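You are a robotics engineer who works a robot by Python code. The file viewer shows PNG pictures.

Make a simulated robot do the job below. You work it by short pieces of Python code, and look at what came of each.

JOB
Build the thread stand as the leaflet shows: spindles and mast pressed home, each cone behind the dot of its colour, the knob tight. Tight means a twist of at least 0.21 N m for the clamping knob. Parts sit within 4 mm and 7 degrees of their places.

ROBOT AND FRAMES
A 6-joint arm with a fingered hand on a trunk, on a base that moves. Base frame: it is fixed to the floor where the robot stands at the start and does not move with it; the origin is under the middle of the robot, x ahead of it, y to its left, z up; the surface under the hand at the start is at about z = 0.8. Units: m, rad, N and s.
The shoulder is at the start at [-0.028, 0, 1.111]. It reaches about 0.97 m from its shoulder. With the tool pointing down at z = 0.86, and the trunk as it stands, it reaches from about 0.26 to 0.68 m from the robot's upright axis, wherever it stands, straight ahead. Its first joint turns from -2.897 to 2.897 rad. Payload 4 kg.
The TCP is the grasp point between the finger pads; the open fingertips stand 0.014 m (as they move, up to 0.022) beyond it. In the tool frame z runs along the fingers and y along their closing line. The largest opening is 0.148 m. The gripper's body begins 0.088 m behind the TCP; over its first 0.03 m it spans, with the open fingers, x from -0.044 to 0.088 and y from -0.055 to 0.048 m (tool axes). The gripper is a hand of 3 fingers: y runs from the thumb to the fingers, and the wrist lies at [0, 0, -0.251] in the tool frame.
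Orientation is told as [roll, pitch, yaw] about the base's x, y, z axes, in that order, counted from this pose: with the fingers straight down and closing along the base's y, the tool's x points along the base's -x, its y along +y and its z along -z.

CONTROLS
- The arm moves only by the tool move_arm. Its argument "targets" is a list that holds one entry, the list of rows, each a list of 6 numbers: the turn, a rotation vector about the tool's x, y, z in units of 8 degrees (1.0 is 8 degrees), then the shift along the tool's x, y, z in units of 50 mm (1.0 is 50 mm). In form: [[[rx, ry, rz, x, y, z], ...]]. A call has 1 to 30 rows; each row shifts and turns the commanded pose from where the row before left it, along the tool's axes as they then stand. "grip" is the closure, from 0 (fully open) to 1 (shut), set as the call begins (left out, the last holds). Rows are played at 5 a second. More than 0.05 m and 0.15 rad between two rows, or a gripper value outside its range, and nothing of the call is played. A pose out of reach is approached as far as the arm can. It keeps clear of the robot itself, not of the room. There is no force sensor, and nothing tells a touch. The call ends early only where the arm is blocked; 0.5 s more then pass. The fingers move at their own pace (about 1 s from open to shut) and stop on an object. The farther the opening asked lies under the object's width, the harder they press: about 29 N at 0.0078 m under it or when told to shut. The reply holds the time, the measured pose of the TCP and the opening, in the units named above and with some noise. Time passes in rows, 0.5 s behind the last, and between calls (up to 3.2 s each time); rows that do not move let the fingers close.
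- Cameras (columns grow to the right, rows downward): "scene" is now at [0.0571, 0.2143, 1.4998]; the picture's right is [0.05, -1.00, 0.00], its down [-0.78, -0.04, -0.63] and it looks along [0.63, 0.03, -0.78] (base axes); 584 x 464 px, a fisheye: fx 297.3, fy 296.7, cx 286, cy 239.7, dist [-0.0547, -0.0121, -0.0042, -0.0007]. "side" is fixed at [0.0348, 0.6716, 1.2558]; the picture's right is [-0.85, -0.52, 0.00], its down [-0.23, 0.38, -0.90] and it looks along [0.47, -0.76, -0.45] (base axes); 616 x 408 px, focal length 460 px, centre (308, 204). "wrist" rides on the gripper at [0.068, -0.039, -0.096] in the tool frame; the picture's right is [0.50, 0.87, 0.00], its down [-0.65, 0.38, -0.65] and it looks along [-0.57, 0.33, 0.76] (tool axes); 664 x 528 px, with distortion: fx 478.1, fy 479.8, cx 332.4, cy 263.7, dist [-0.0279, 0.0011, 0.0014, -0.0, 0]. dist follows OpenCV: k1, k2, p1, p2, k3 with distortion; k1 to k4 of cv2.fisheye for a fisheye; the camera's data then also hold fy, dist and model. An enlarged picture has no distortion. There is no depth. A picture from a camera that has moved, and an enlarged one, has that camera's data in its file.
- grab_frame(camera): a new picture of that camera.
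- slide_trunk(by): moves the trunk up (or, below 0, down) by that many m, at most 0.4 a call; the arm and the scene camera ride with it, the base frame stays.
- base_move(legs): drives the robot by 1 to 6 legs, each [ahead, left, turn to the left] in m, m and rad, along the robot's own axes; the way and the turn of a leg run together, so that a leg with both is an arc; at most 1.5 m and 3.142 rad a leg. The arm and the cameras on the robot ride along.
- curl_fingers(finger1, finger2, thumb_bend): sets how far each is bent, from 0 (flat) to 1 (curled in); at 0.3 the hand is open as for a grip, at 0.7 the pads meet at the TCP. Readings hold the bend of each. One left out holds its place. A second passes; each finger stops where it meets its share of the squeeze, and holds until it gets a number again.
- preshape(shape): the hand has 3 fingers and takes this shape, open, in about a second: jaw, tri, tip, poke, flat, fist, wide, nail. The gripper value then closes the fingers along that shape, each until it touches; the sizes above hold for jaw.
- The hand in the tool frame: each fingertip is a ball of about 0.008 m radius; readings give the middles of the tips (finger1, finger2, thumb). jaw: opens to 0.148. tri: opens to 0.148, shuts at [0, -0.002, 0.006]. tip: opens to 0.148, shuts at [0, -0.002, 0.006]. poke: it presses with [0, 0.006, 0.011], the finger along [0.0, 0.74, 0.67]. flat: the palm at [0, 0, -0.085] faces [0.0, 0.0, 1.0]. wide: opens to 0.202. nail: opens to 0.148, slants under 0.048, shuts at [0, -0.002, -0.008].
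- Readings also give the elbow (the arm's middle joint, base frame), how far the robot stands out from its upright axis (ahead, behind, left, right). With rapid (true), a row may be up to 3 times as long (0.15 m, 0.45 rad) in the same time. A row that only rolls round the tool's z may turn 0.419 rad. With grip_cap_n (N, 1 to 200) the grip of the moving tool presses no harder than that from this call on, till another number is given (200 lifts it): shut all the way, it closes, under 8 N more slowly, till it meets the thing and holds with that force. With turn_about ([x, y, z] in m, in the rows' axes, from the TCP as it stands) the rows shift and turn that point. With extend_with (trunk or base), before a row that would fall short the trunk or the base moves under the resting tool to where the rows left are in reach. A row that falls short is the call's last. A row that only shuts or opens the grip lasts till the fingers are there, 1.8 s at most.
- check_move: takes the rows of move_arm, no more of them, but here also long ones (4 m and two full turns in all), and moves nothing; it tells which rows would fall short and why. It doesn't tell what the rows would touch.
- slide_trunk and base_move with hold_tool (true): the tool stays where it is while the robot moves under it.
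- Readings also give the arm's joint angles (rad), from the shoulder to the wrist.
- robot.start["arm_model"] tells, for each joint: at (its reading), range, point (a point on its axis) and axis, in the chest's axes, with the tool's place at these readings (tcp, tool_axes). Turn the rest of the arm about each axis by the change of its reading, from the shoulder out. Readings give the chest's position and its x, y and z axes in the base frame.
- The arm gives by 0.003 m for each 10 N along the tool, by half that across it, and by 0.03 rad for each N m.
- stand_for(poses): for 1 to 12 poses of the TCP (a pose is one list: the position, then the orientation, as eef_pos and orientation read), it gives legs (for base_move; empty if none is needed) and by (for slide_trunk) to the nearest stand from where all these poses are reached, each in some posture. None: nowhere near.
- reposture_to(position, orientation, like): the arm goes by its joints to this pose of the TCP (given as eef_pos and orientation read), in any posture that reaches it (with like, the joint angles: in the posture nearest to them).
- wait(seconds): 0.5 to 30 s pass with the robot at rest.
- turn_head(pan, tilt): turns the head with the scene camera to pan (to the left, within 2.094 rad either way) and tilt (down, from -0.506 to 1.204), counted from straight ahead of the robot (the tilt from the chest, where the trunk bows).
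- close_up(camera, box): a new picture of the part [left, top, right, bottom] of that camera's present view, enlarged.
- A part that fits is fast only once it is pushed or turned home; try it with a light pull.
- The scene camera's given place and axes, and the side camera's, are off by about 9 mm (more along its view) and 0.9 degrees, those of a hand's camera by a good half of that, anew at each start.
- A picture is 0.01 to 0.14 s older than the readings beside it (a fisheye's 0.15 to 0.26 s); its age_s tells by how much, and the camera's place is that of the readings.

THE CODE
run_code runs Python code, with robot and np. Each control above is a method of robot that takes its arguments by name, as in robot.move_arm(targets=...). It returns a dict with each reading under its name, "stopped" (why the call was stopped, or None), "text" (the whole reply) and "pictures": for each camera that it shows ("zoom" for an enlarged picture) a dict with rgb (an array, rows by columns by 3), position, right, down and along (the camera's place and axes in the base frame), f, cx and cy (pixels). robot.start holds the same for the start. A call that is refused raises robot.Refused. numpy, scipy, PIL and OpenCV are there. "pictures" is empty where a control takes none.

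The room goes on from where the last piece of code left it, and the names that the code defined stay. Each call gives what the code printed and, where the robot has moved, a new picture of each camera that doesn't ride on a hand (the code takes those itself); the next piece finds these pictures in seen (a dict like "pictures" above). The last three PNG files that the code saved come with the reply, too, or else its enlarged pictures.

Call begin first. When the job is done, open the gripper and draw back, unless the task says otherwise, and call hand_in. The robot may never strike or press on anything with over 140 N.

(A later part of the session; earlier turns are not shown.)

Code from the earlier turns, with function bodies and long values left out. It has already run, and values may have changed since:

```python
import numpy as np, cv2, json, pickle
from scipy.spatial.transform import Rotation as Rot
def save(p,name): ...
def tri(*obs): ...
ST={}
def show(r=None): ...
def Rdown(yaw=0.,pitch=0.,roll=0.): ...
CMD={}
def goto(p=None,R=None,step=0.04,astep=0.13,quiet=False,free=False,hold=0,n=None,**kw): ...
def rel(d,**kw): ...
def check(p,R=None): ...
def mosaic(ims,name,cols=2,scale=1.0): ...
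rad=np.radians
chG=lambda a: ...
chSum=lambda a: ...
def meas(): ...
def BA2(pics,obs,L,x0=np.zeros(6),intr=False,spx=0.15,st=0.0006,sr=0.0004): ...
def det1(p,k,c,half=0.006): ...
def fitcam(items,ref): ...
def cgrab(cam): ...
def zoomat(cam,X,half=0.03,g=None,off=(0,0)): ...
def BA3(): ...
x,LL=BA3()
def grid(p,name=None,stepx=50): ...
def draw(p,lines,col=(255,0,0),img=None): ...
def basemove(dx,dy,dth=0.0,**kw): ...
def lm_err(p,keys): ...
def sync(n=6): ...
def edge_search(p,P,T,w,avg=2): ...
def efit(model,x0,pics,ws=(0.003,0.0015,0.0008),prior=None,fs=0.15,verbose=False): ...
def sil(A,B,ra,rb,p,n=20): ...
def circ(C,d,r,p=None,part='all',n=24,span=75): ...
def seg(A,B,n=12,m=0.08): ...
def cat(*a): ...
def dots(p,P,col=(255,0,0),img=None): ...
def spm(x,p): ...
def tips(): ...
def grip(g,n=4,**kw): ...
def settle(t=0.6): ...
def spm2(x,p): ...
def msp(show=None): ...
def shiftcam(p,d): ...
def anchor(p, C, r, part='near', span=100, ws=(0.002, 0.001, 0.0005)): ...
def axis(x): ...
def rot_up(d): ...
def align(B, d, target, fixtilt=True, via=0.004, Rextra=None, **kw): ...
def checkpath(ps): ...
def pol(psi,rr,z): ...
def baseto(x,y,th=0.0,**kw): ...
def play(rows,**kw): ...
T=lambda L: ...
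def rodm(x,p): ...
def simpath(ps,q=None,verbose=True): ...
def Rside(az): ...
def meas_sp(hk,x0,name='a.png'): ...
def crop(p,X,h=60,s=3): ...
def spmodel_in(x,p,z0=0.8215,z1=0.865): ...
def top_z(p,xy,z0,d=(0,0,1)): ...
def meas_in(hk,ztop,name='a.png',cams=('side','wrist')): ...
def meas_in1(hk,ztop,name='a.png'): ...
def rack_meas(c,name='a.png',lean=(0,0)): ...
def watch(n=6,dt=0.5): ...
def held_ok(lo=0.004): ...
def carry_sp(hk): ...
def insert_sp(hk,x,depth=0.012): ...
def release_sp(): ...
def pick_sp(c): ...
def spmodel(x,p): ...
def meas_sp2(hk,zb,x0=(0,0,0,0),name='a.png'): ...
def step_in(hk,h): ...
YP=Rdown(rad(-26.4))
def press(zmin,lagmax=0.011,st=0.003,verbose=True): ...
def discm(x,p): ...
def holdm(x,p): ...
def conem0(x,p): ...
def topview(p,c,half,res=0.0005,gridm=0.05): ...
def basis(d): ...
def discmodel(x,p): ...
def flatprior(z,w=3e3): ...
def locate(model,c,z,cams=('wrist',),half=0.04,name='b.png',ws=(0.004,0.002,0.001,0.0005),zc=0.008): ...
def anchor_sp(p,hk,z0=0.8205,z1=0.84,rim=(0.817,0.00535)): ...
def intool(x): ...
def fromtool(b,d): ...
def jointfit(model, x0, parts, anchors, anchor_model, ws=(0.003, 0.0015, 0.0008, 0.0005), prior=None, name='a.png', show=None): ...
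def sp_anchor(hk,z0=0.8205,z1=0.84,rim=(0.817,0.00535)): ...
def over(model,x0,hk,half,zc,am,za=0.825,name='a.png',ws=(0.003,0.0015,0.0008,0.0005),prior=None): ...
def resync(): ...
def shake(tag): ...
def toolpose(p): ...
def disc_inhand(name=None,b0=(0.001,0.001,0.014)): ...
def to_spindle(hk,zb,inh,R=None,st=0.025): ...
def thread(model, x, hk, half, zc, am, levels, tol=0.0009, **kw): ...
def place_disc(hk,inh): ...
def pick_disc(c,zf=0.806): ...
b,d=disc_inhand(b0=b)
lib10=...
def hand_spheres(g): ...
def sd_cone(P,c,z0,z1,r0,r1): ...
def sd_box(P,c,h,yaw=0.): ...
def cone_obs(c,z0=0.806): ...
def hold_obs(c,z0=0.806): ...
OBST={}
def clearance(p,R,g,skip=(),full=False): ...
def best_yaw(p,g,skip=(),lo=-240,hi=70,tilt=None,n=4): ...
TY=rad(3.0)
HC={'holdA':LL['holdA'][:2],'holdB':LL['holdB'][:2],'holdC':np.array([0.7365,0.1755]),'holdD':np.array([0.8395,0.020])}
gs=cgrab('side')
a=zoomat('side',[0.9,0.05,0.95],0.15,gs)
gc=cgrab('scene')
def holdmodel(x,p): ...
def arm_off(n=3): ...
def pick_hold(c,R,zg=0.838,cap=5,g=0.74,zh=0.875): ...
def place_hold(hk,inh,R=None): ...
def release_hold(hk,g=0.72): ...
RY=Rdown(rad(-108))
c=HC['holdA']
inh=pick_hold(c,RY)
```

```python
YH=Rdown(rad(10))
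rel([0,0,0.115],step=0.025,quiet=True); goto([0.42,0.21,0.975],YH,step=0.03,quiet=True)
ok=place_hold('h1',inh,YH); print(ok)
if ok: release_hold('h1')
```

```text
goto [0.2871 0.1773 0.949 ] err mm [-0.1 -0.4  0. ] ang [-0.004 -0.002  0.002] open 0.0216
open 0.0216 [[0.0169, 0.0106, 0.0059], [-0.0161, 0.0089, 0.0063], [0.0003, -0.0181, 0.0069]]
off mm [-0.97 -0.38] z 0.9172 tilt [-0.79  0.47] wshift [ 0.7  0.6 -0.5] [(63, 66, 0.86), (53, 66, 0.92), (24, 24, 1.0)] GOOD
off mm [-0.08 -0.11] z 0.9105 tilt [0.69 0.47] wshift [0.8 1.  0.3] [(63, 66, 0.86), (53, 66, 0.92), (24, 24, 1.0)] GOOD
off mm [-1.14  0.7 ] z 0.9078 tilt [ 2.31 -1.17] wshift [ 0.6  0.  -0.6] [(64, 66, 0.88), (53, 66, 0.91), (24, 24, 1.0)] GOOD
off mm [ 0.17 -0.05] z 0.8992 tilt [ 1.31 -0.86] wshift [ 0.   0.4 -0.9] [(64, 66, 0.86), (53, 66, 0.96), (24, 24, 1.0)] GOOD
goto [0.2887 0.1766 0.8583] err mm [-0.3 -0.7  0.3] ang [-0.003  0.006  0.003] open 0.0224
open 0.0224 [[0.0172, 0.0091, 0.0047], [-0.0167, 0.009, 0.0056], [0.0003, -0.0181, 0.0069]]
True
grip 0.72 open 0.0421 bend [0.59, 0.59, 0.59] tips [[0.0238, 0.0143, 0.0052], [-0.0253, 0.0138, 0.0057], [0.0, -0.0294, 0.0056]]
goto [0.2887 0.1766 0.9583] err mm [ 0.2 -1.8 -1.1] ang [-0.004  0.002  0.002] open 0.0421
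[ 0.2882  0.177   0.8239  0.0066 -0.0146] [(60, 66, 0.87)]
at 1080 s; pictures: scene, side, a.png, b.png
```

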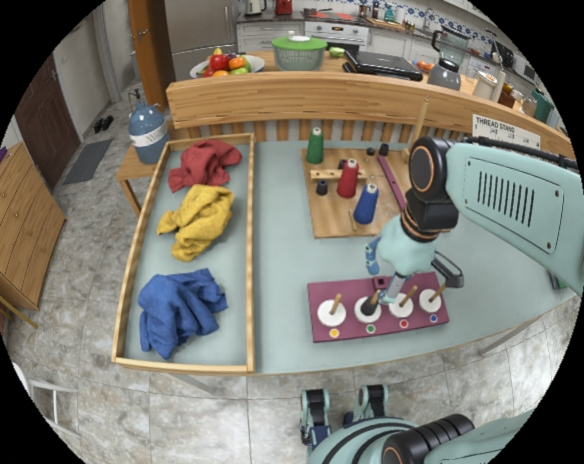

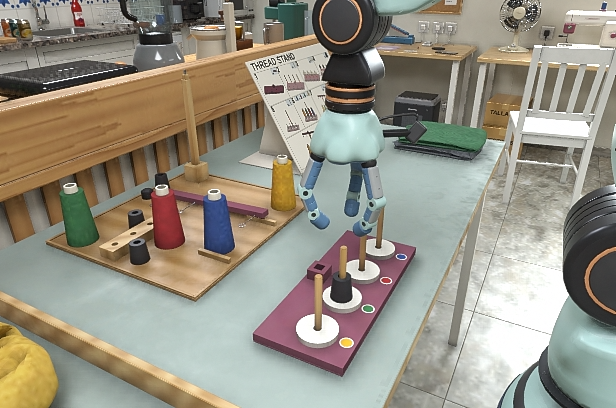

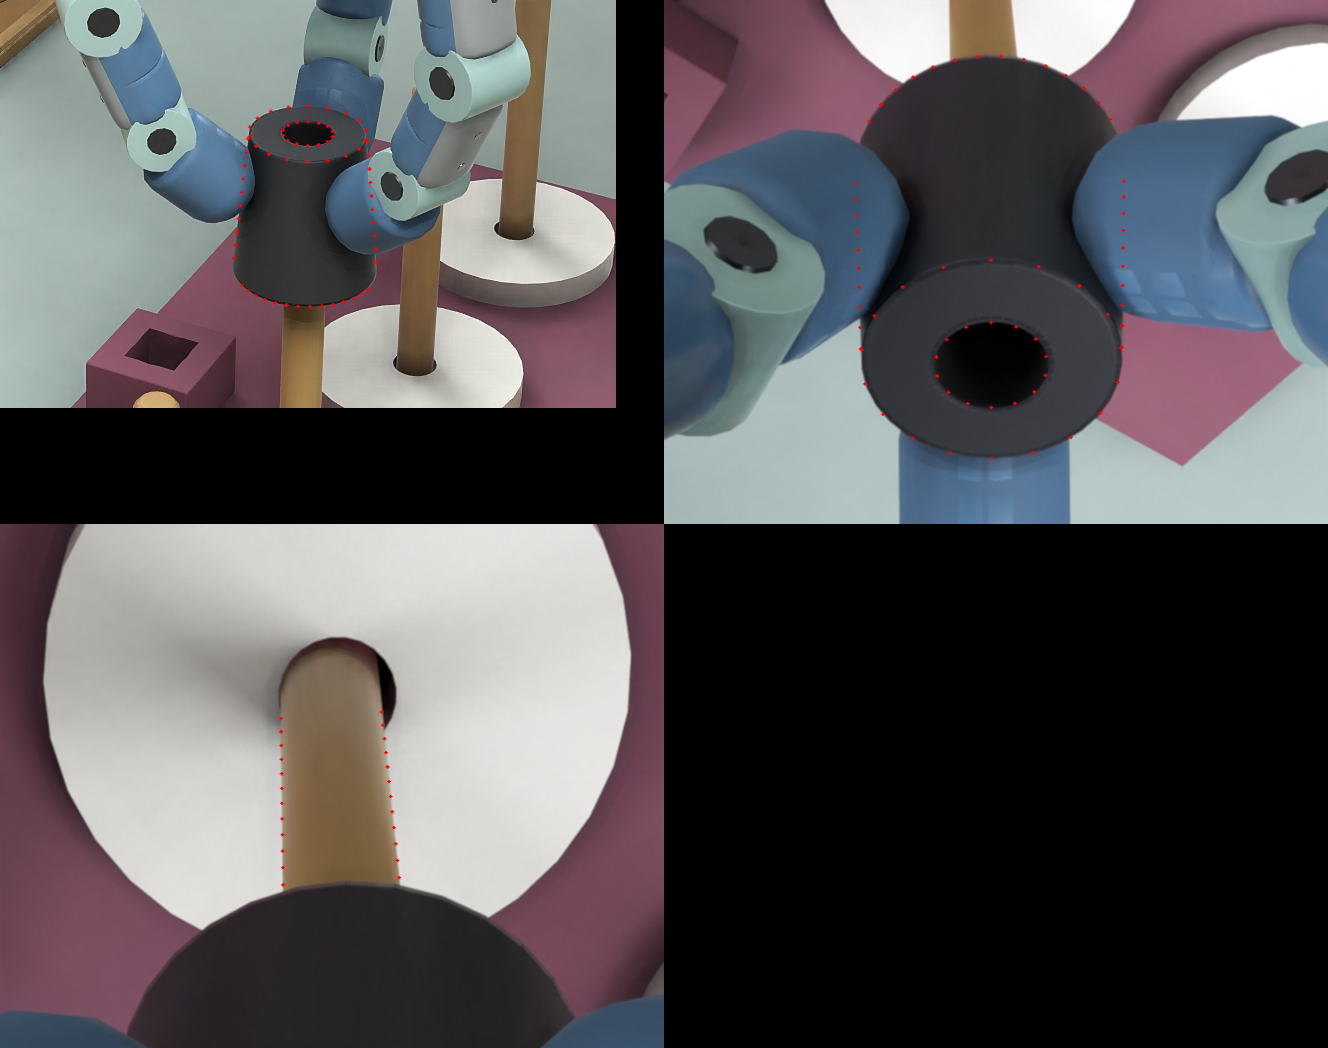

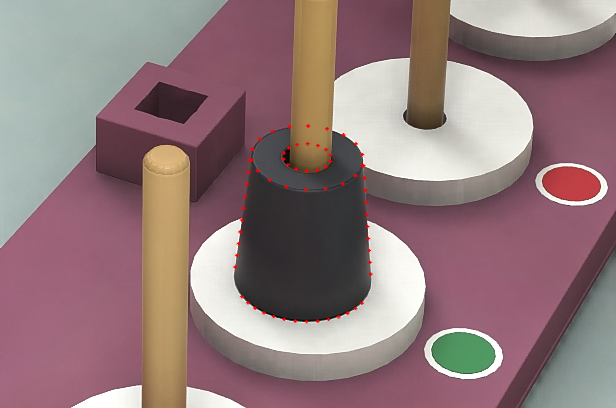

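```python
print(HC)
save(cgrab('scene'),'a.png'); save(cgrab('side'),'b.png')
```

```text
{'holdA': array([0.5958, 0.2501]), 'holdB': array([0.6461, 0.249 ]), 'holdC': array([0.7365, 0.1755]), 'holdD': array([0.8395, 0.02  ])}
at 1080 s; pictures: a.png, b.png
```

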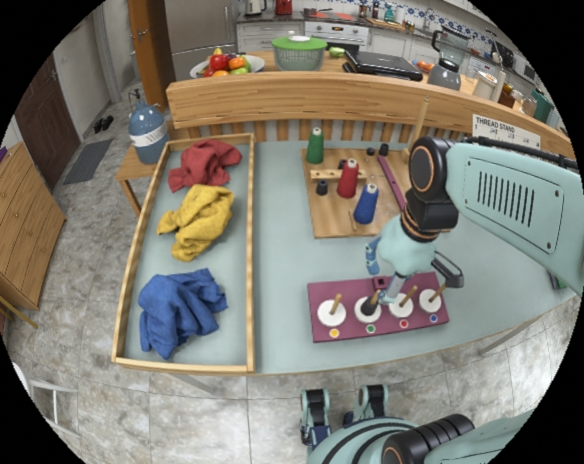

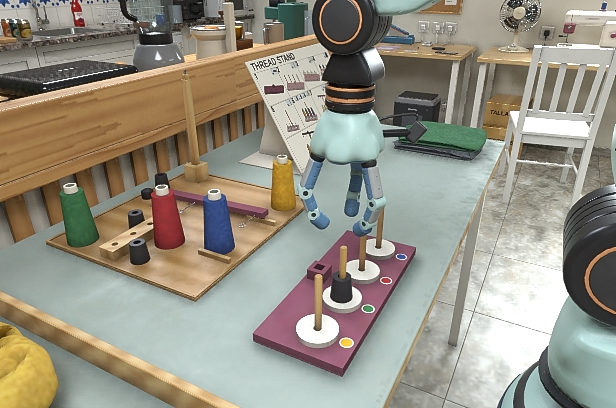

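```python
c=HC['holdB']
best_yaw(np.r_[c,0.838],0.74,skip=('holdB',))
RY=Rdown(rad(36))
print(checkpath([(np.r_[c,0.975],RY),(np.r_[c,0.838],RY)]))
grip(0.74,5,grip_cap_n=10)
rel([0,0,0.02]); goto([c[0],c[1],0.975],RY); goto([c[0],c[1],0.94],RY,step=0.02)
save(cgrab('wrist'),'a.png')
```

```text
(8.4, -204, [('red', 8.4), ('rack', 9.8)])
(8.4, -84, [('red', 8.4), ('rack', 9.8)])
(8.4, 36, [('red', 8.4), ('rack', 9.8)])
(1.1, -172, [('rack', 1.1), ('red', 14.9)])
('every row is in reach', 6)
grip 0.74 open 0.0371 bend [0.6, 0.6, 0.6] tips [[0.0224, 0.0138, 0.0069], [-0.0234, 0.0123, 0.0053], [0.0004, -0.0278, 0.0058]]
goto [0.2887 0.1766 0.9783] err mm [-0.4 -1.6 -1.9] ang [-0.003  0.003  0.001] open 0.0376
goto [0.6461 0.249  0.975 ] err mm [1.6 0.3 1.4] ang [-0.001 -0.002  0.004] open 0.0376
goto [0.6461 0.249  0.94  ] err mm [ 0.4  0.9 -1.4] ang [-0.002  0.005  0.003] open 0.0376
at 1085 s; pictures: scene, side, a.png
```

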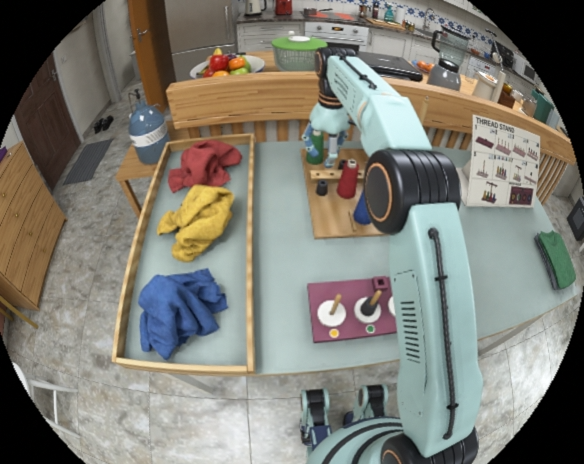

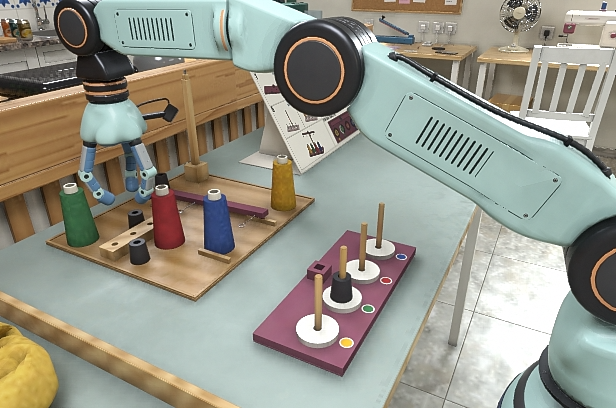

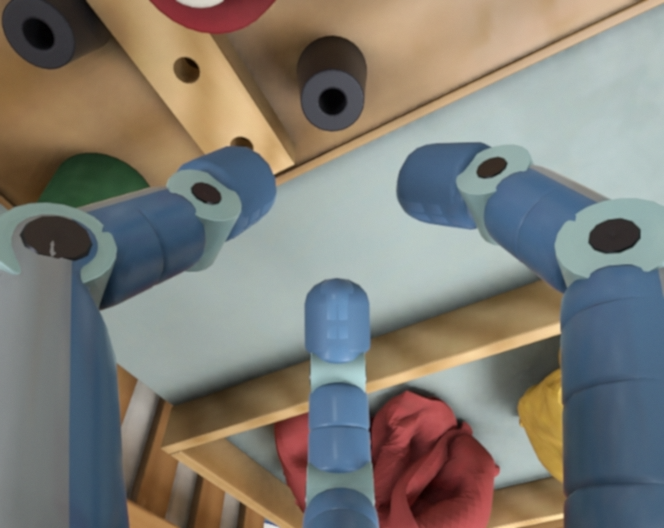

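```python
inh=pick_hold(c,RY); del OBST['holdB']
save(cgrab('wrist'),'a.png')
```

```text
goto [0.6461 0.249  0.875 ] err mm [1.2 0.3 0.7] ang [-0.002  0.002  0.003] open 0.0376
off [0.9 0.8 0.3]
located [0.6462 0.2498 0.806 ] [(66, 66, 0.91)] rel tcp mm [1.8 0.7]
goto [0.6462 0.2494 0.838 ] err mm [ 0.6  0.8 -1.5] ang [-0.002  0.002  0.003] open 0.0376
grip 1.0 open 0.0222 bend [0.64, 0.64, 0.64] tips [[0.0162, 0.0098, 0.0058], [-0.018, 0.0094, 0.0059], [-0.0001, -0.0175, 0.0059]]
goto [0.6462 0.2494 0.858 ] err mm [-0.8  0.  -0.4] ang [-0.002  0.002  0.003] open 0.0223
open 0.0223 [[0.0159, 0.0102, 0.0047], [-0.018, 0.0094, 0.0059], [-0.0001, -0.0175, 0.0059]]
at 1096 s; pictures: scene, side, b.png, a.png
```

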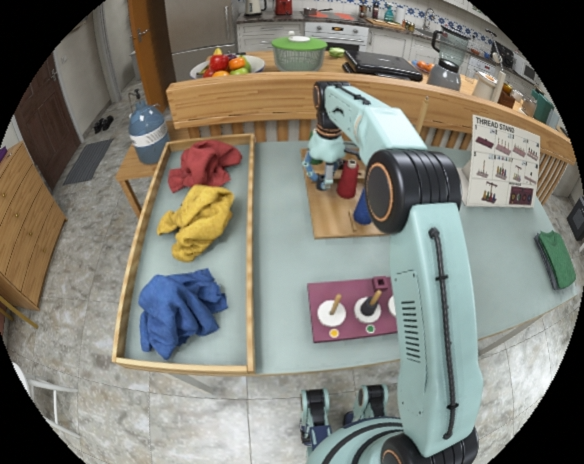

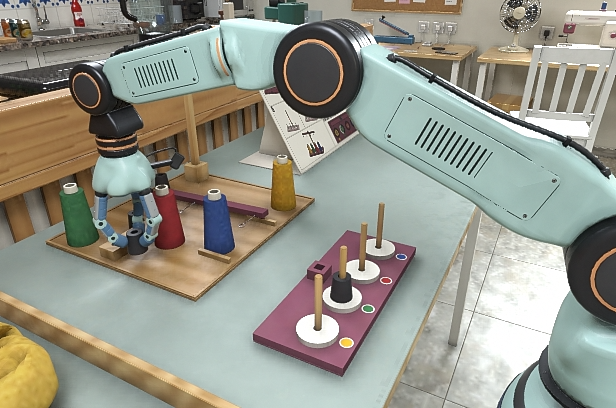

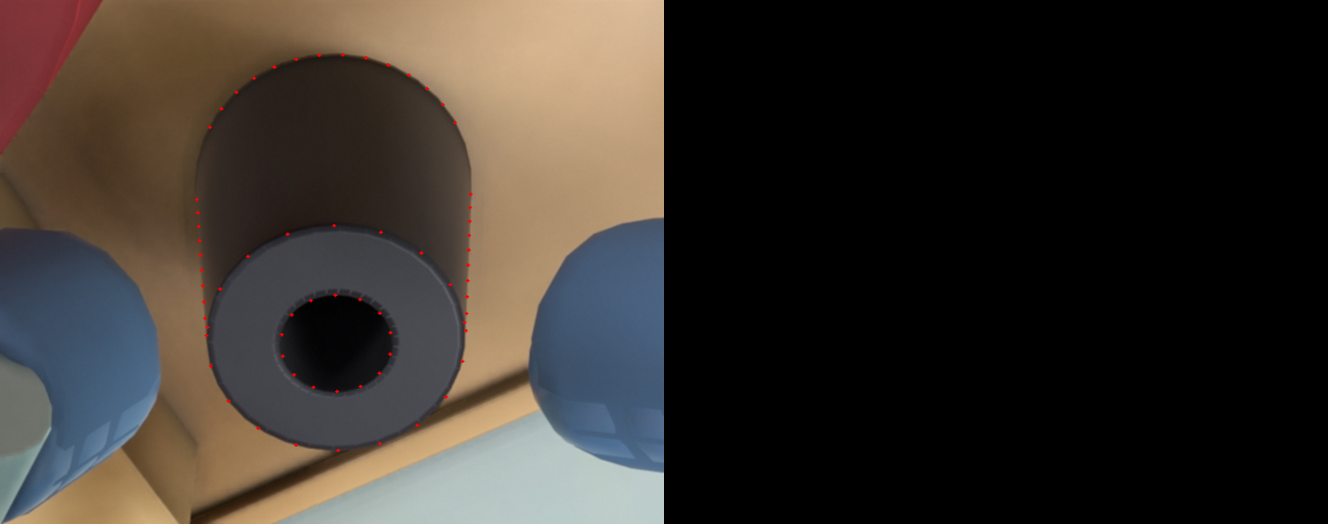

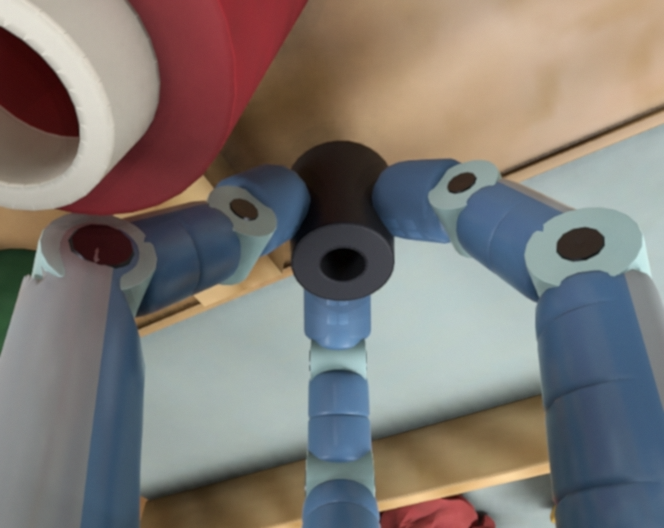

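```python
rel([0,0,0.115],step=0.025); goto([0.42,0.15,0.975],YH,step=0.03,astep=0.1); held_ok(0.015)
ok=place_hold('h2',inh,YH); print(ok)
```

```text
goto [0.6462 0.2494 0.973 ] err mm [-0.7 -1.7  0.6] ang [0.    0.003 0.006] open 0.0223
goto [0.42  0.15  0.975] err mm [-0.2 -0.8 -2.8] ang [ 0.003 -0.002  0.003] open 0.0229
open 0.0229 [[0.0159, 0.0102, 0.0047], [-0.0164, 0.0103, 0.0052], [-0.0001, -0.0175, 0.0059]]
goto [0.292  0.0994 0.949 ] err mm [-0.8 -0.6 -1.1] ang [0.002 0.001 0.005] open 0.0229
open 0.0229 [[0.0159, 0.0102, 0.0047], [-0.0164, 0.0103, 0.0052], [-0.0001, -0.0175, 0.0059]]
off mm [0.15 0.81] z 0.9183 tilt [-0.71 -0.5 ] wshift [ 0.6  0.2 -1.1] [(59, 66, 0.93), (57, 66, 0.91), (24, 24, 0.96)] GOOD
off mm [-0.36  0.33] z 0.9116 tilt [1.37 1.14] wshift [ 0.8 -0.6 -1. ] [(61, 66, 0.95), (57, 66, 0.88), (24, 24, 1.0)] GOOD
off mm [0.01 0.19] z 0.907 tilt [ 0.24 -0.05] wshift [ 0.6  1.4 -1.3] [(59, 66, 0.93), (56, 66, 0.89), (24, 24, 1.0)] GOOD
off mm [ 0.07 -0.78] z 0.8995 tilt [ 0.31 -0.01] wshift [ 0.1  0.6 -0.2] [(58, 66, 0.95), (56, 66, 0.93), (24, 24, 1.0)] GOOD
goto [0.2918 0.0986 0.8566] err mm [-0.5 -0.2  0.6] ang [-0.    -0.005  0.003] open 0.0232
open 0.0232 [[0.0159, 0.0102, 0.0047], [-0.0169, 0.0103, 0.0045], [-0.0001, -0.0175, 0.0059]]
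True
at 1111 s; pictures: scene, side, a.png
```

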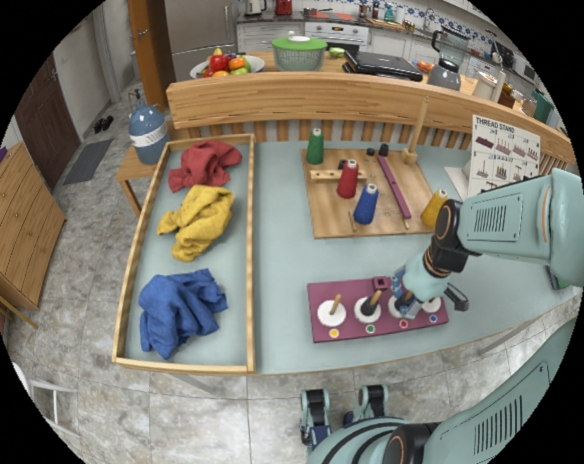

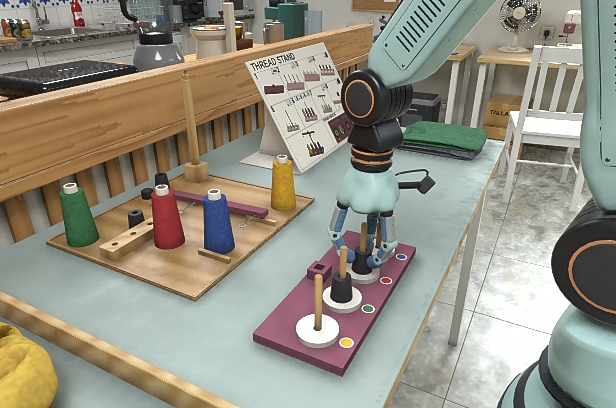

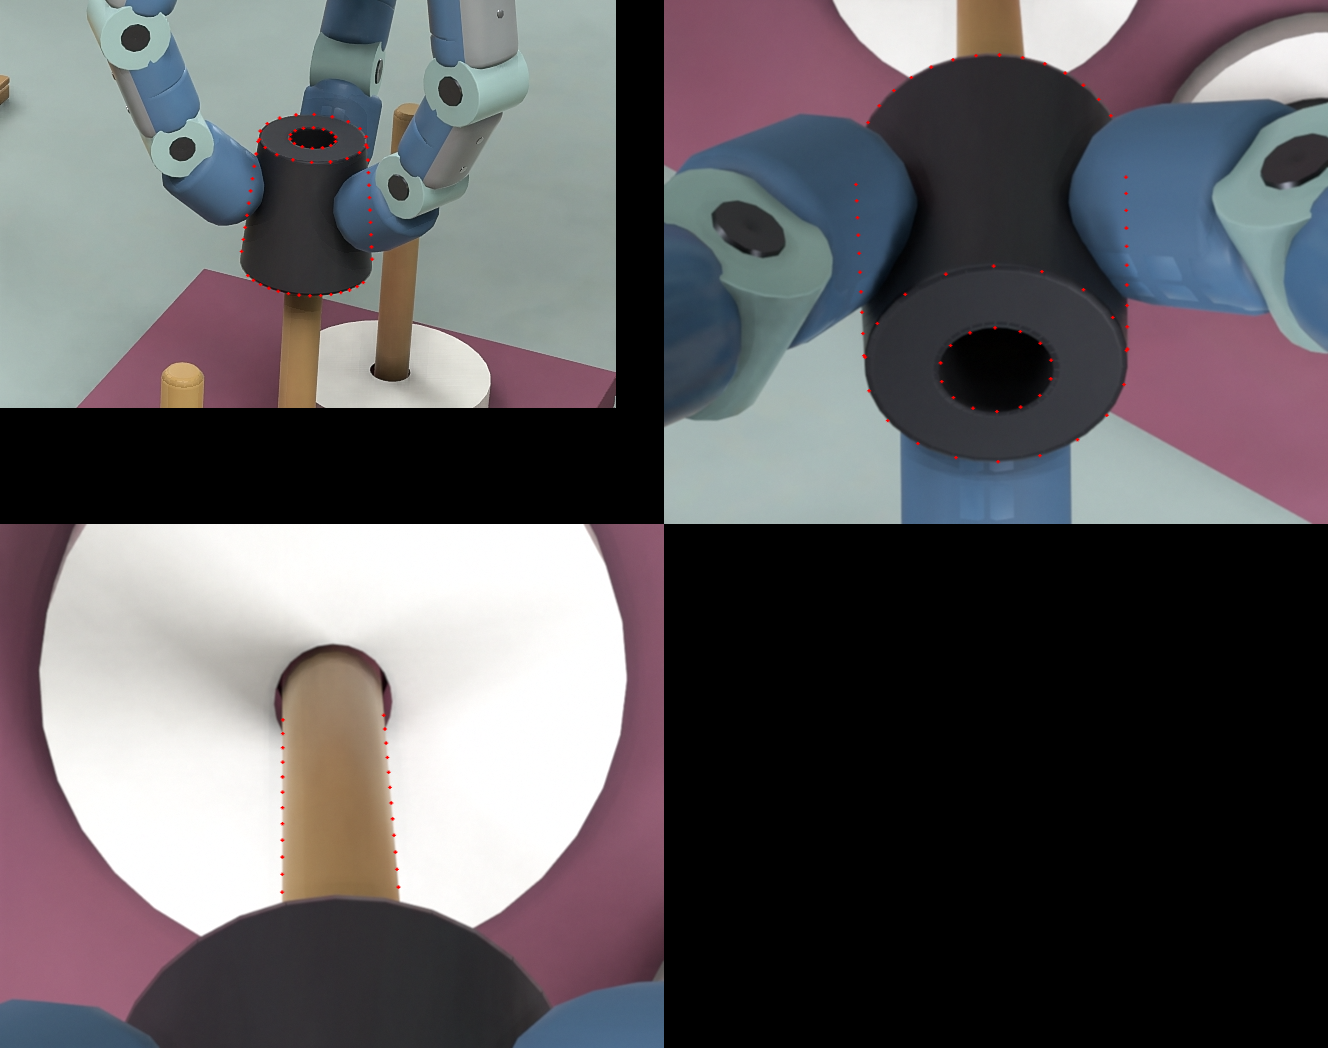

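```python
release_hold('h2')
goto([0.42,0.15,0.98],YH)
c=HC['holdC']
for zg in (0.838,0.842,0.845):
  for g in (0.74,0.78):
    print(zg,g); best_yaw(np.r_[c,zg],g,skip=('holdC',),n=3)
```

```text
grip 0.72 open 0.0423 bend [0.59, 0.59, 0.59] tips [[0.0248, 0.0148, 0.0065], [-0.0244, 0.0135, 0.0049], [0.0004, -0.0286, 0.0063]]
goto [0.2918 0.0986 0.9566] err mm [-0.5 -0.7 -0.3] ang [ 0.002 -0.007  0.004] open 0.0425
[ 0.2924  0.0975  0.8236 -0.002   0.0009] [(63, 66, 0.84)]
goto [0.42 0.15 0.98] err mm [-2.  -0.2  0.5] ang [-0.001  0.001  0.004] open 0.0425
0.838 0.74
(-4.0, -148, [('rack', -4.0), ('green', 6.5)])
(-4.0, -28, [('rack', -4.0), ('red', 6.0)])
(-4.8, -240, [('rack', -4.8), ('red', 16.7)])
0.838 0.78
(-3.0, -148, [('rack', -3.0), ('green', 6.5)])
(-3.0, -28, [('rack', -3.0), ('red', 6.0)])
(-4.8, -240, [('rack', -4.8), ('red', 17.4)])
0.842 0.74
(-0.3, -148, [('rack', -0.3), ('green', 10.4)])
(-0.3, -28, [('rack', -0.3), ('red', 10.0)])
(-0.8, -240, [('rack', -0.8), ('red', 17.0)])
0.842 0.78
(0.3, -148, [('rack', 0.3), ('green', 10.4)])
(0.3, -28, [('rack', 0.3), ('red', 10.0)])
(-0.8, -240, [('rack', -0.8), ('red', 17.7)])
0.845 0.74
(2.5, -148, [('rack', 2.5), ('green', 13.4)])
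(2.5, -28, [('rack', 2.5), ('red', 13.0)])
(2.2, -240, [('rack', 2.2), ('red', 17.3)])
0.845 0.78
(3.0, -148, [('rack', 3.0), ('green', 13.4)])
(3.0, -28, [('rack', 3.0), ('red', 13.0)])
(2.2, -240, [('rack', 2.2), ('red', 18.0)])
at 1115 s; pictures: scene, side, b.png
```

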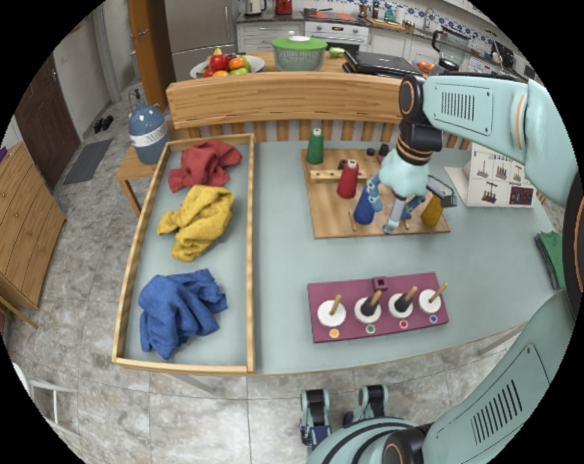

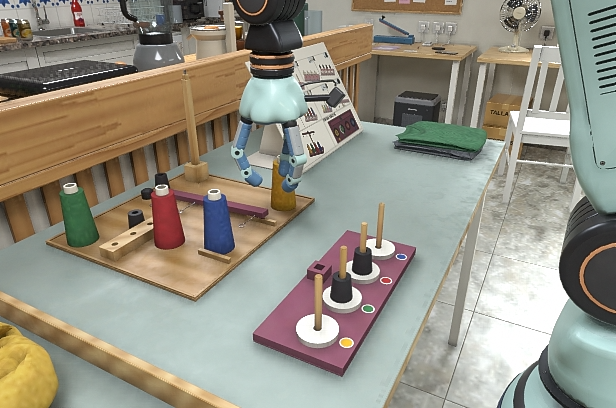

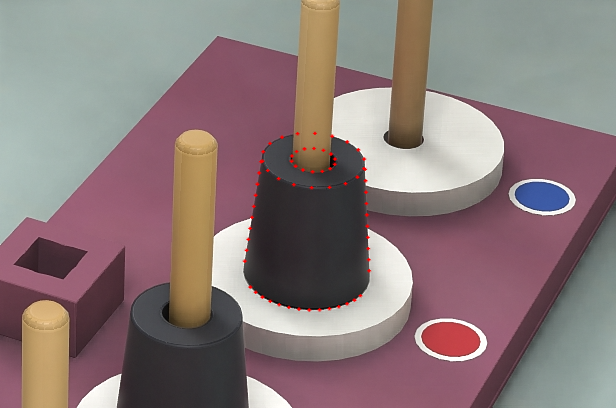

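```python
baseto(0.085,0.15)
RY=Rdown(rad(-28))
print(checkpath([(np.r_[c,0.975],RY),(np.r_[c,0.838],RY)]))
grip(0.76,4,grip_cap_n=10)
goto([c[0],c[1],0.975],RY); goto([c[0],c[1],0.92],RY,step=0.02); settle()
x=locate(holdmodel,c,0.806,half=0.04,zc=0.02)
save(cgrab('wrist'),'a.png')
```

```text
base [0.0853, 0.1504, -0.002] None tcp [0.4954 0.1514 0.9807] [0.0, -0.001, 0.179] elbow [0.1663, 0.1509, 1.3483]
('would fall short: row 3 (row 3: the arm is stretched; short by 0.004 m and 0.017 rad; another posture of the arm reaches the last pose; with extend_with the robot looks for a place from which the rows are in reach)', 5)
grip 0.76 open 0.0354 bend [0.61, 0.6, 0.6] tips [[0.0217, 0.013, 0.0062], [-0.022, 0.0129, 0.0058], [0.0, -0.0244, 0.006]]
goto [0.7365 0.1755 0.975 ] err mm [-5.   1.8  0.4] ang [-0.002 -0.002  0.008] open 0.0354
goto [0.7365 0.1755 0.92  ] err mm [-3.8  0.5  1. ] ang [-0.003  0.001  0.01 ] open 0.0354
located [0.7396 0.1778 0.806 ] [(54, 66, 0.89)] rel tcp mm [7.  1.6]
at 1122 s; pictures: scene, side, b.png, a.png
```

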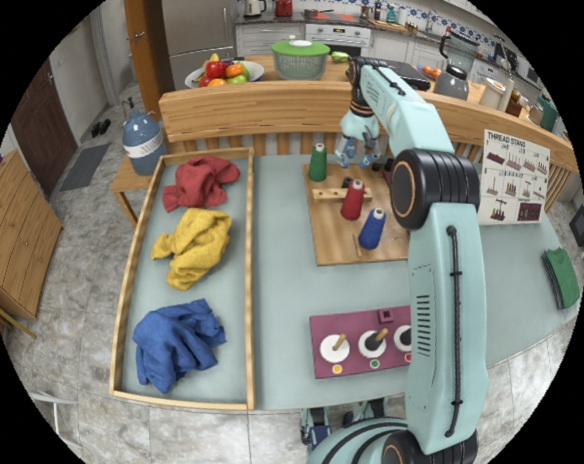

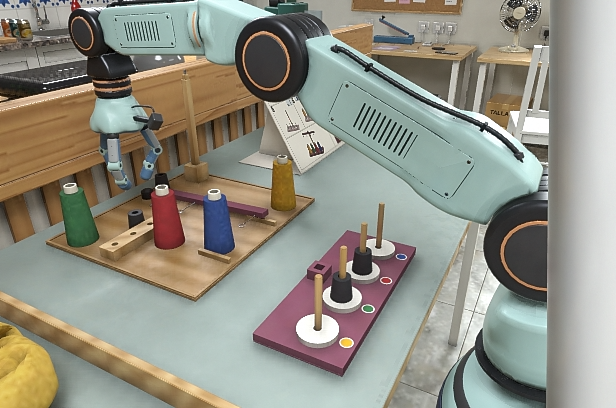

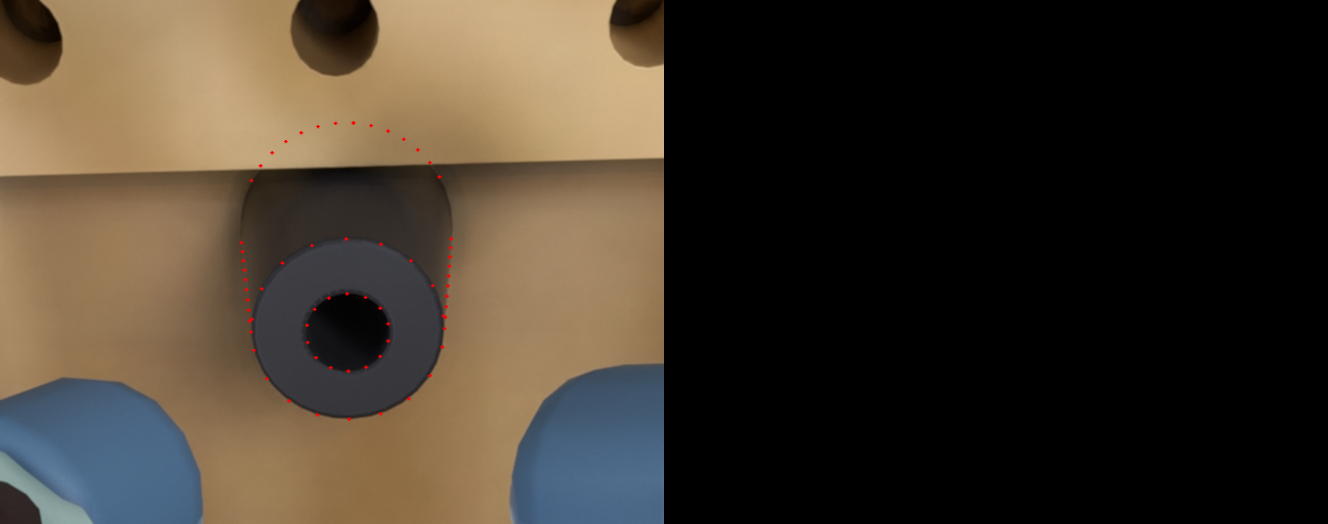

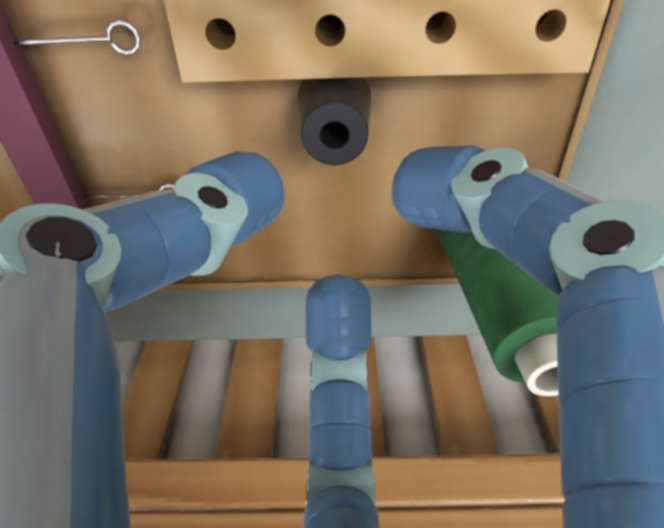

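```python
c=np.array([0.7392,0.1775])
goto([c[0],c[1],0.875],RY,step=0.02); print('off',arm_off(4)); goto([c[0],c[1],0.875],quiet=True); settle()
x=locate(holdmodel,c,0.806,half=0.03,zc=0.02)
cc=0.5*(x[:2]+c[:2]); print(clearance(np.r_[cc,0.8425],RY,0.76,skip=('holdC',)))
goto([cc[0]+0.0005,cc[1],0.8425],step=0.006); settle(); show()
grip(1.0,10,grip_cap_n=5); rel([0.003,0,0.012],step=0.004); settle(); held_ok()
save(zoomat('side',[cc[0],cc[1],0.84],0.05),'a.png'); save(cgrab('wrist'),'b.png')
```

```text
goto [0.7392 0.1775 0.875 ] err mm [-2.1  0.2  1. ] ang [-0.003  0.001  0.01 ] open 0.0354
off [-2.3 -0.1  0.4]
located [0.7385 0.1781 0.806 ] [(54, 66, 0.94)] rel tcp mm [1.2 0.8]
[('rack', 1.6), ('red', 10.5)]
goto [0.7394 0.1778 0.8425] err mm [-0.6  0.7 -0.3] ang [-0.002  0.002  0.01 ] open 0.0354
t 1128.6 pos [0.739, 0.1786, 0.8425] rpy [-0.003, 0.0, -0.479] open 0.0354 bend [0.61, 0.6, 0.6] stop None
grip 1.0 open 0.0229 bend [0.65, 0.65, 0.64] tips [[0.0153, 0.0092, 0.0046], [-0.0162, 0.0093, 0.0061], [-0.0003, -0.0175, 0.0052]]
goto [0.7424 0.1778 0.8545] err mm [-0.2  0.7  0.6] ang [-0.003  0.001  0.01 ] open 0.0225
open 0.0225 [[0.0164, 0.0088, 0.0059], [-0.0162, 0.0093, 0.0061], [0.0, -0.019, 0.0045]]
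at 1133 s; pictures: scene, side, a.png, b.png
```

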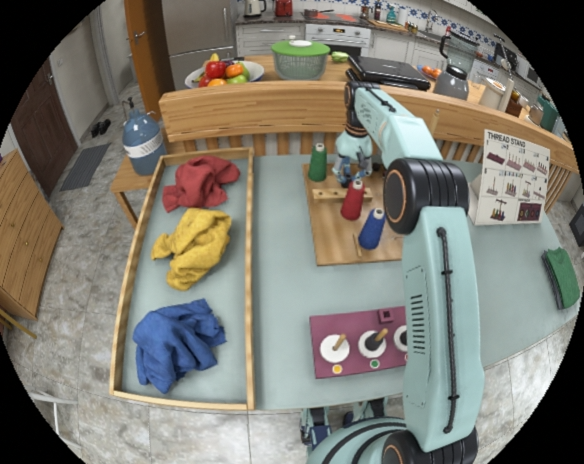

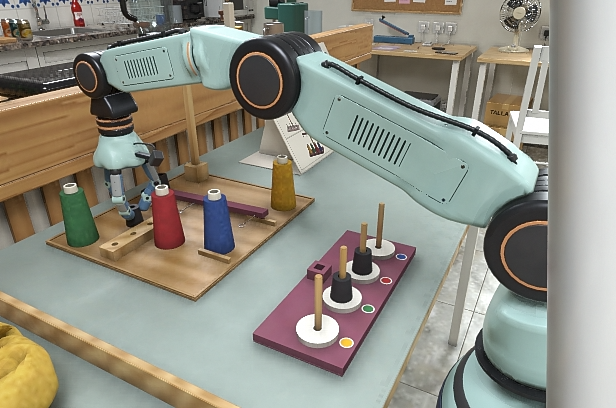

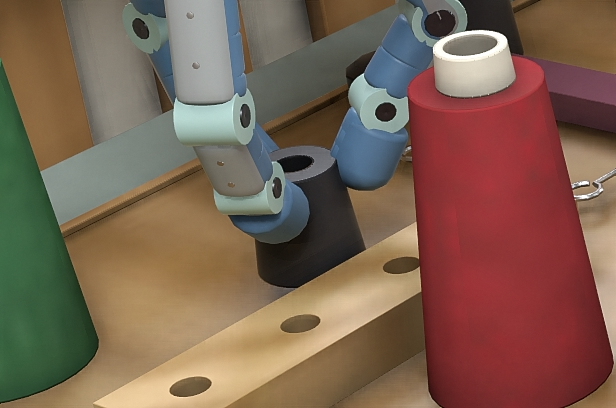

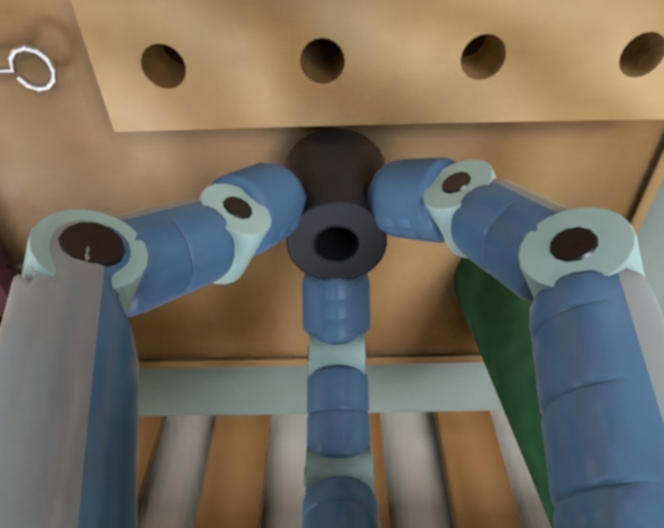

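```python
inh=(ST['R'].T@(np.r_[cc+[0.003,0],0.806+0.012]-CMD['p']),np.array([0,0,-1.])); del OBST['holdC']
goto([0.74,0.178,0.90],step=0.015); goto([0.725,0.178,0.95],step=0.02); goto([0.71,0.178,0.98],step=0.02); held_ok(0.015)
goto([0.52,0.17,0.985],YH,step=0.03,astep=0.1); held_ok(0.015)
baseto(0.01,0.15); held_ok(0.015)
goto([0.42,0.05,0.98],YH,step=0.03); print(arm_off(4))
ok=place_hold('h3',inh,YH); print(ok)
```

```text
goto [0.74  0.178 0.9  ] err mm [0.1 1.  0.9] ang [-0.003  0.001  0.01 ] open 0.0225
goto [0.725 0.178 0.95 ] err mm [-0.8  0.8  0.6] ang [-0.003  0.001  0.01 ] open 0.0225
goto [0.71  0.178 0.98 ] err mm [-0.9  1.1  1. ] ang [-0.004 -0.     0.01 ] open 0.0225
open 0.0225 [[0.0164, 0.0088, 0.0059], [-0.0162, 0.0093, 0.0061], [0.0, -0.019, 0.0045]]
goto [0.52  0.17  0.985] err mm [ 0.2  0.5 -0.3] ang [-0.    -0.005  0.004] open 0.0225
open 0.0225 [[0.0164, 0.0088, 0.0059], [-0.0162, 0.0093, 0.0061], [0.0, -0.019, 0.0045]]
base [0.0098, 0.1544, 0.0] None tcp [0.4447 0.1716 0.9835] [-0.001, -0.003, 0.179] elbow [0.1138, 0.1535, 1.3389]
open 0.0225 [[0.0164, 0.0088, 0.0059], [-0.0162, 0.0093, 0.0061], [0.0, -0.019, 0.0045]]
goto [0.42 0.05 0.98] err mm [-0.1 -0.5  0.1] ang [ 0.002 -0.003  0.004] open 0.0227
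[ 0.1 -0.9  0.4]
goto [0.2976 0.022  0.9535] err mm [ 1.1 -0.1  0.5] ang [-0.    -0.004  0.008] open 0.0222
open 0.0218 [[0.016, 0.0092, 0.0061], [-0.0162, 0.0088, 0.0058], [0.0003, -0.0191, 0.0048]]
off mm [0.77 1.22] z 0.9164 tilt [-0.03 -1.12] wshift [ 1.3  0.4 -0.8] [(57, 66, 0.84), (47, 66, 0.94), (24, 24, 0.96)] GOOD
off mm [0.86 0.39] z 0.9163 tilt [-0.04 -0.1 ] wshift [-0.8  0.  -1.1] [(57, 66, 0.84), (48, 66, 0.92), (24, 24, 0.96)] GOOD
off mm [0.05 0.36] z 0.9106 tilt [-0.06 -0.08] wshift [-0.4  0.  -0.5] [(58, 66, 0.88), (47, 66, 0.96), (24, 24, 1.0)] GOOD
off mm [-0.01  0.4 ] z 0.9073 tilt [-0.03 -0.03] wshift [ 0.4 -0.5 -0. ] [(57, 66, 0.91), (46, 66, 0.98), (24, 24, 0.96)] GOOD
off mm [-0.24 -0.69] z 0.8999 tilt [0.47 1.66] wshift [ 0.2  0.3 -0.2] [(56, 66, 0.89), (47, 66, 0.96), (23, 24, 0.96)] GOOD
goto [0.2963 0.0211 0.8633] err mm [-0.6  0.4  0.4] ang [ 0.003 -0.005 -0.003] open 0.023
open 0.023 [[0.016, 0.0093, 0.0057], [-0.0152, 0.009, 0.0054], [0.0006, -0.0177, 0.0052]]
True
at 1156 s; pictures: scene, side, a.png
```

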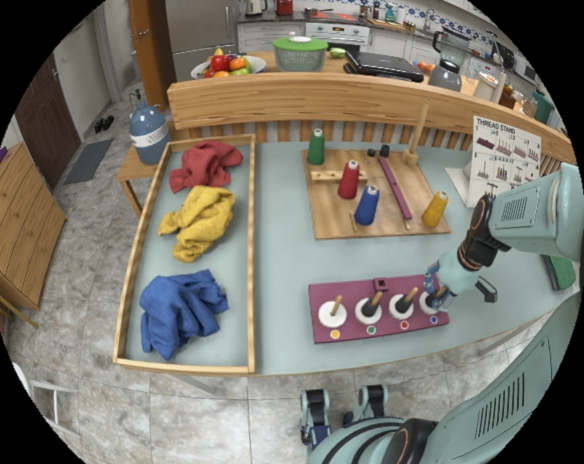

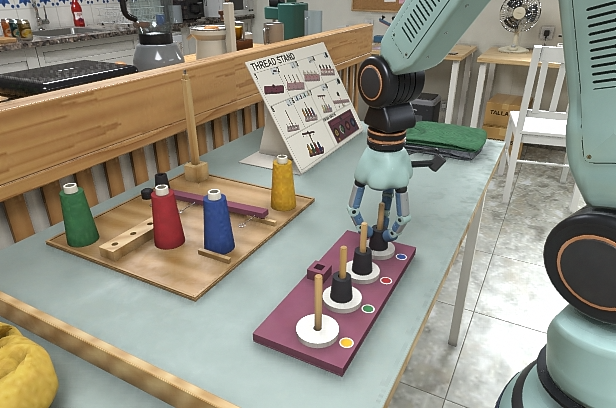

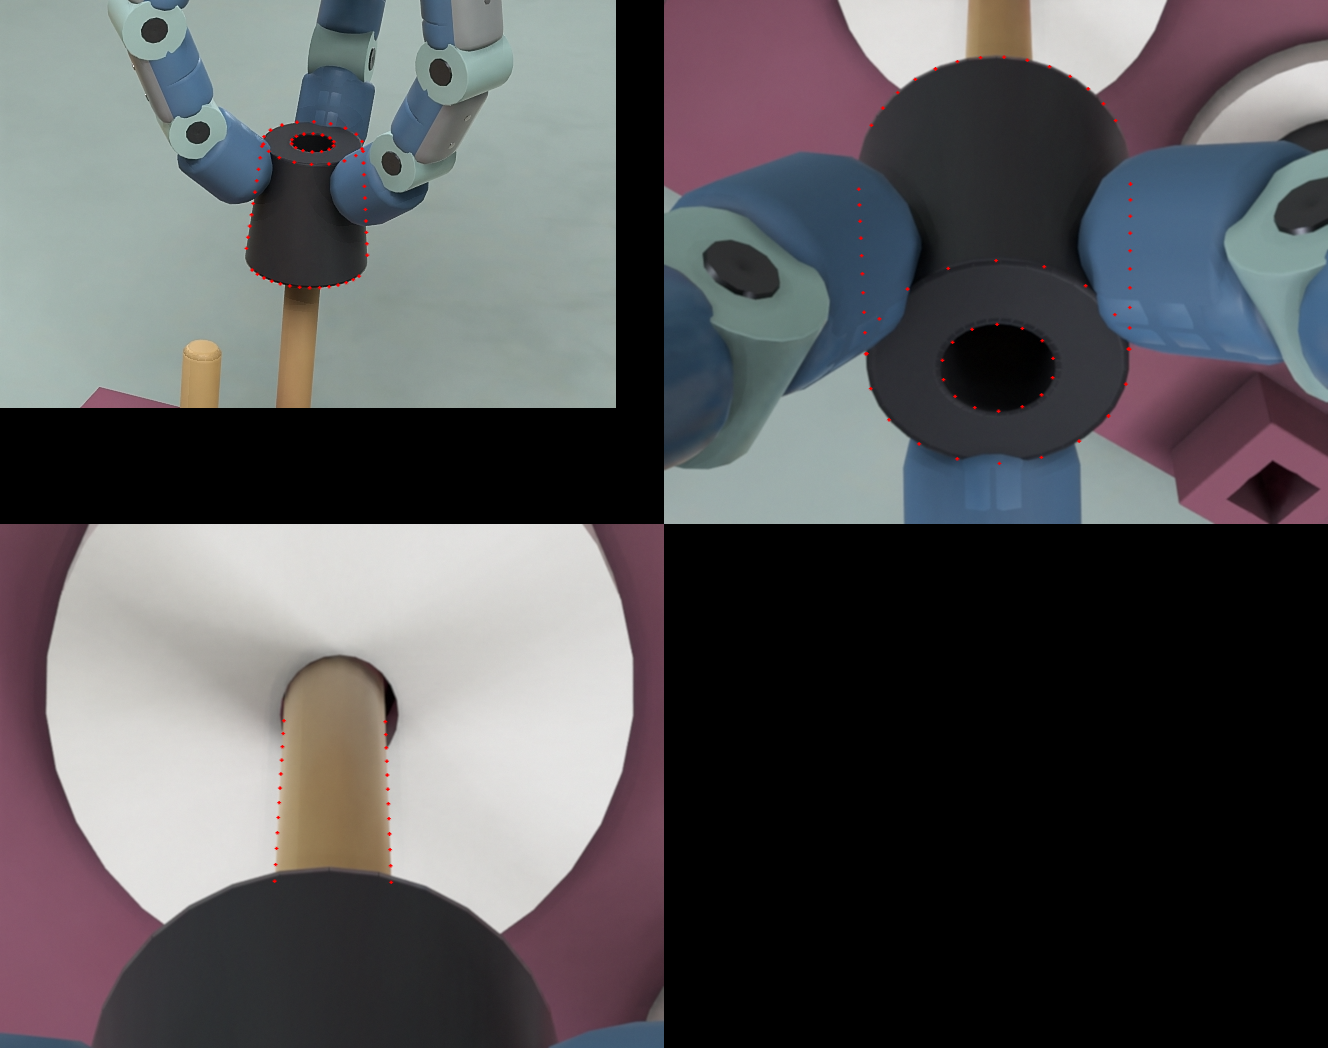

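```python
release_hold('h3')
goto([0.42,0.05,0.98],YH)
c=HC['holdD']
for pit in (12,16,20,25):
    T_=Rot.from_euler('y',-rad(pit)).as_matrix()
    print('pitch',pit,(T_@Rdown(0))[:,2]); best_yaw(np.r_[c,0.839],0.75,skip=('holdD',),tilt=T_,n=3)
```

```text
grip 0.72 open 0.042 bend [0.59, 0.59, 0.58] tips [[0.0247, 0.014, 0.0061], [-0.0253, 0.0145, 0.006], [0.0002, -0.0286, 0.0045]]
goto [0.2963 0.0211 0.9633] err mm [ 0.3 -0.2 -1.3] ang [ 0.003 -0.006 -0.003] open 0.042
[ 0.2986  0.0192  0.8231  0.0032 -0.0107] [(63, 66, 0.87)]
goto [0.42 0.05 0.98] err mm [-1.1  0.   0.4] ang [-0.     0.006  0.001] open 0.042
pitch 12 [ 0.2079  0.     -0.9781]
(6.3, -72, [('bar', 6.3), ('knob', 6.6)])
(6.2, -192, [('fence', 6.2), ('bar', 6.3)])
(3.3, -156, [('bar', 3.3), ('knob', 3.7)])
pitch 16 [ 0.2756  0.     -0.9613]
(6.2, -192, [('bar', 6.2), ('knob', 7.0)])
(6.2, -72, [('bar', 6.2), ('knob', 7.0)])
(3.2, -156, [('knob', 3.2), ('bar', 3.2)])
pitch 20 [ 0.342   0.     -0.9397]
(6.3, -188, [('knob', 6.3), ('bar', 8.2)])
(6.3, -68, [('knob', 6.3), ('bar', 8.2)])
(2.7, -156, [('knob', 2.7), ('bar', 2.8)])
pitch 25 [ 0.4226  0.     -0.9063]
(6.8, -188, [('knob', 6.8), ('bar', 8.3)])
(6.8, -68, [('knob', 6.8), ('bar', 8.3)])
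(5.1, 48, [('mast', 5.1), ('bar', 6.3)])
at 1161 s; pictures: scene, side, b.png
```

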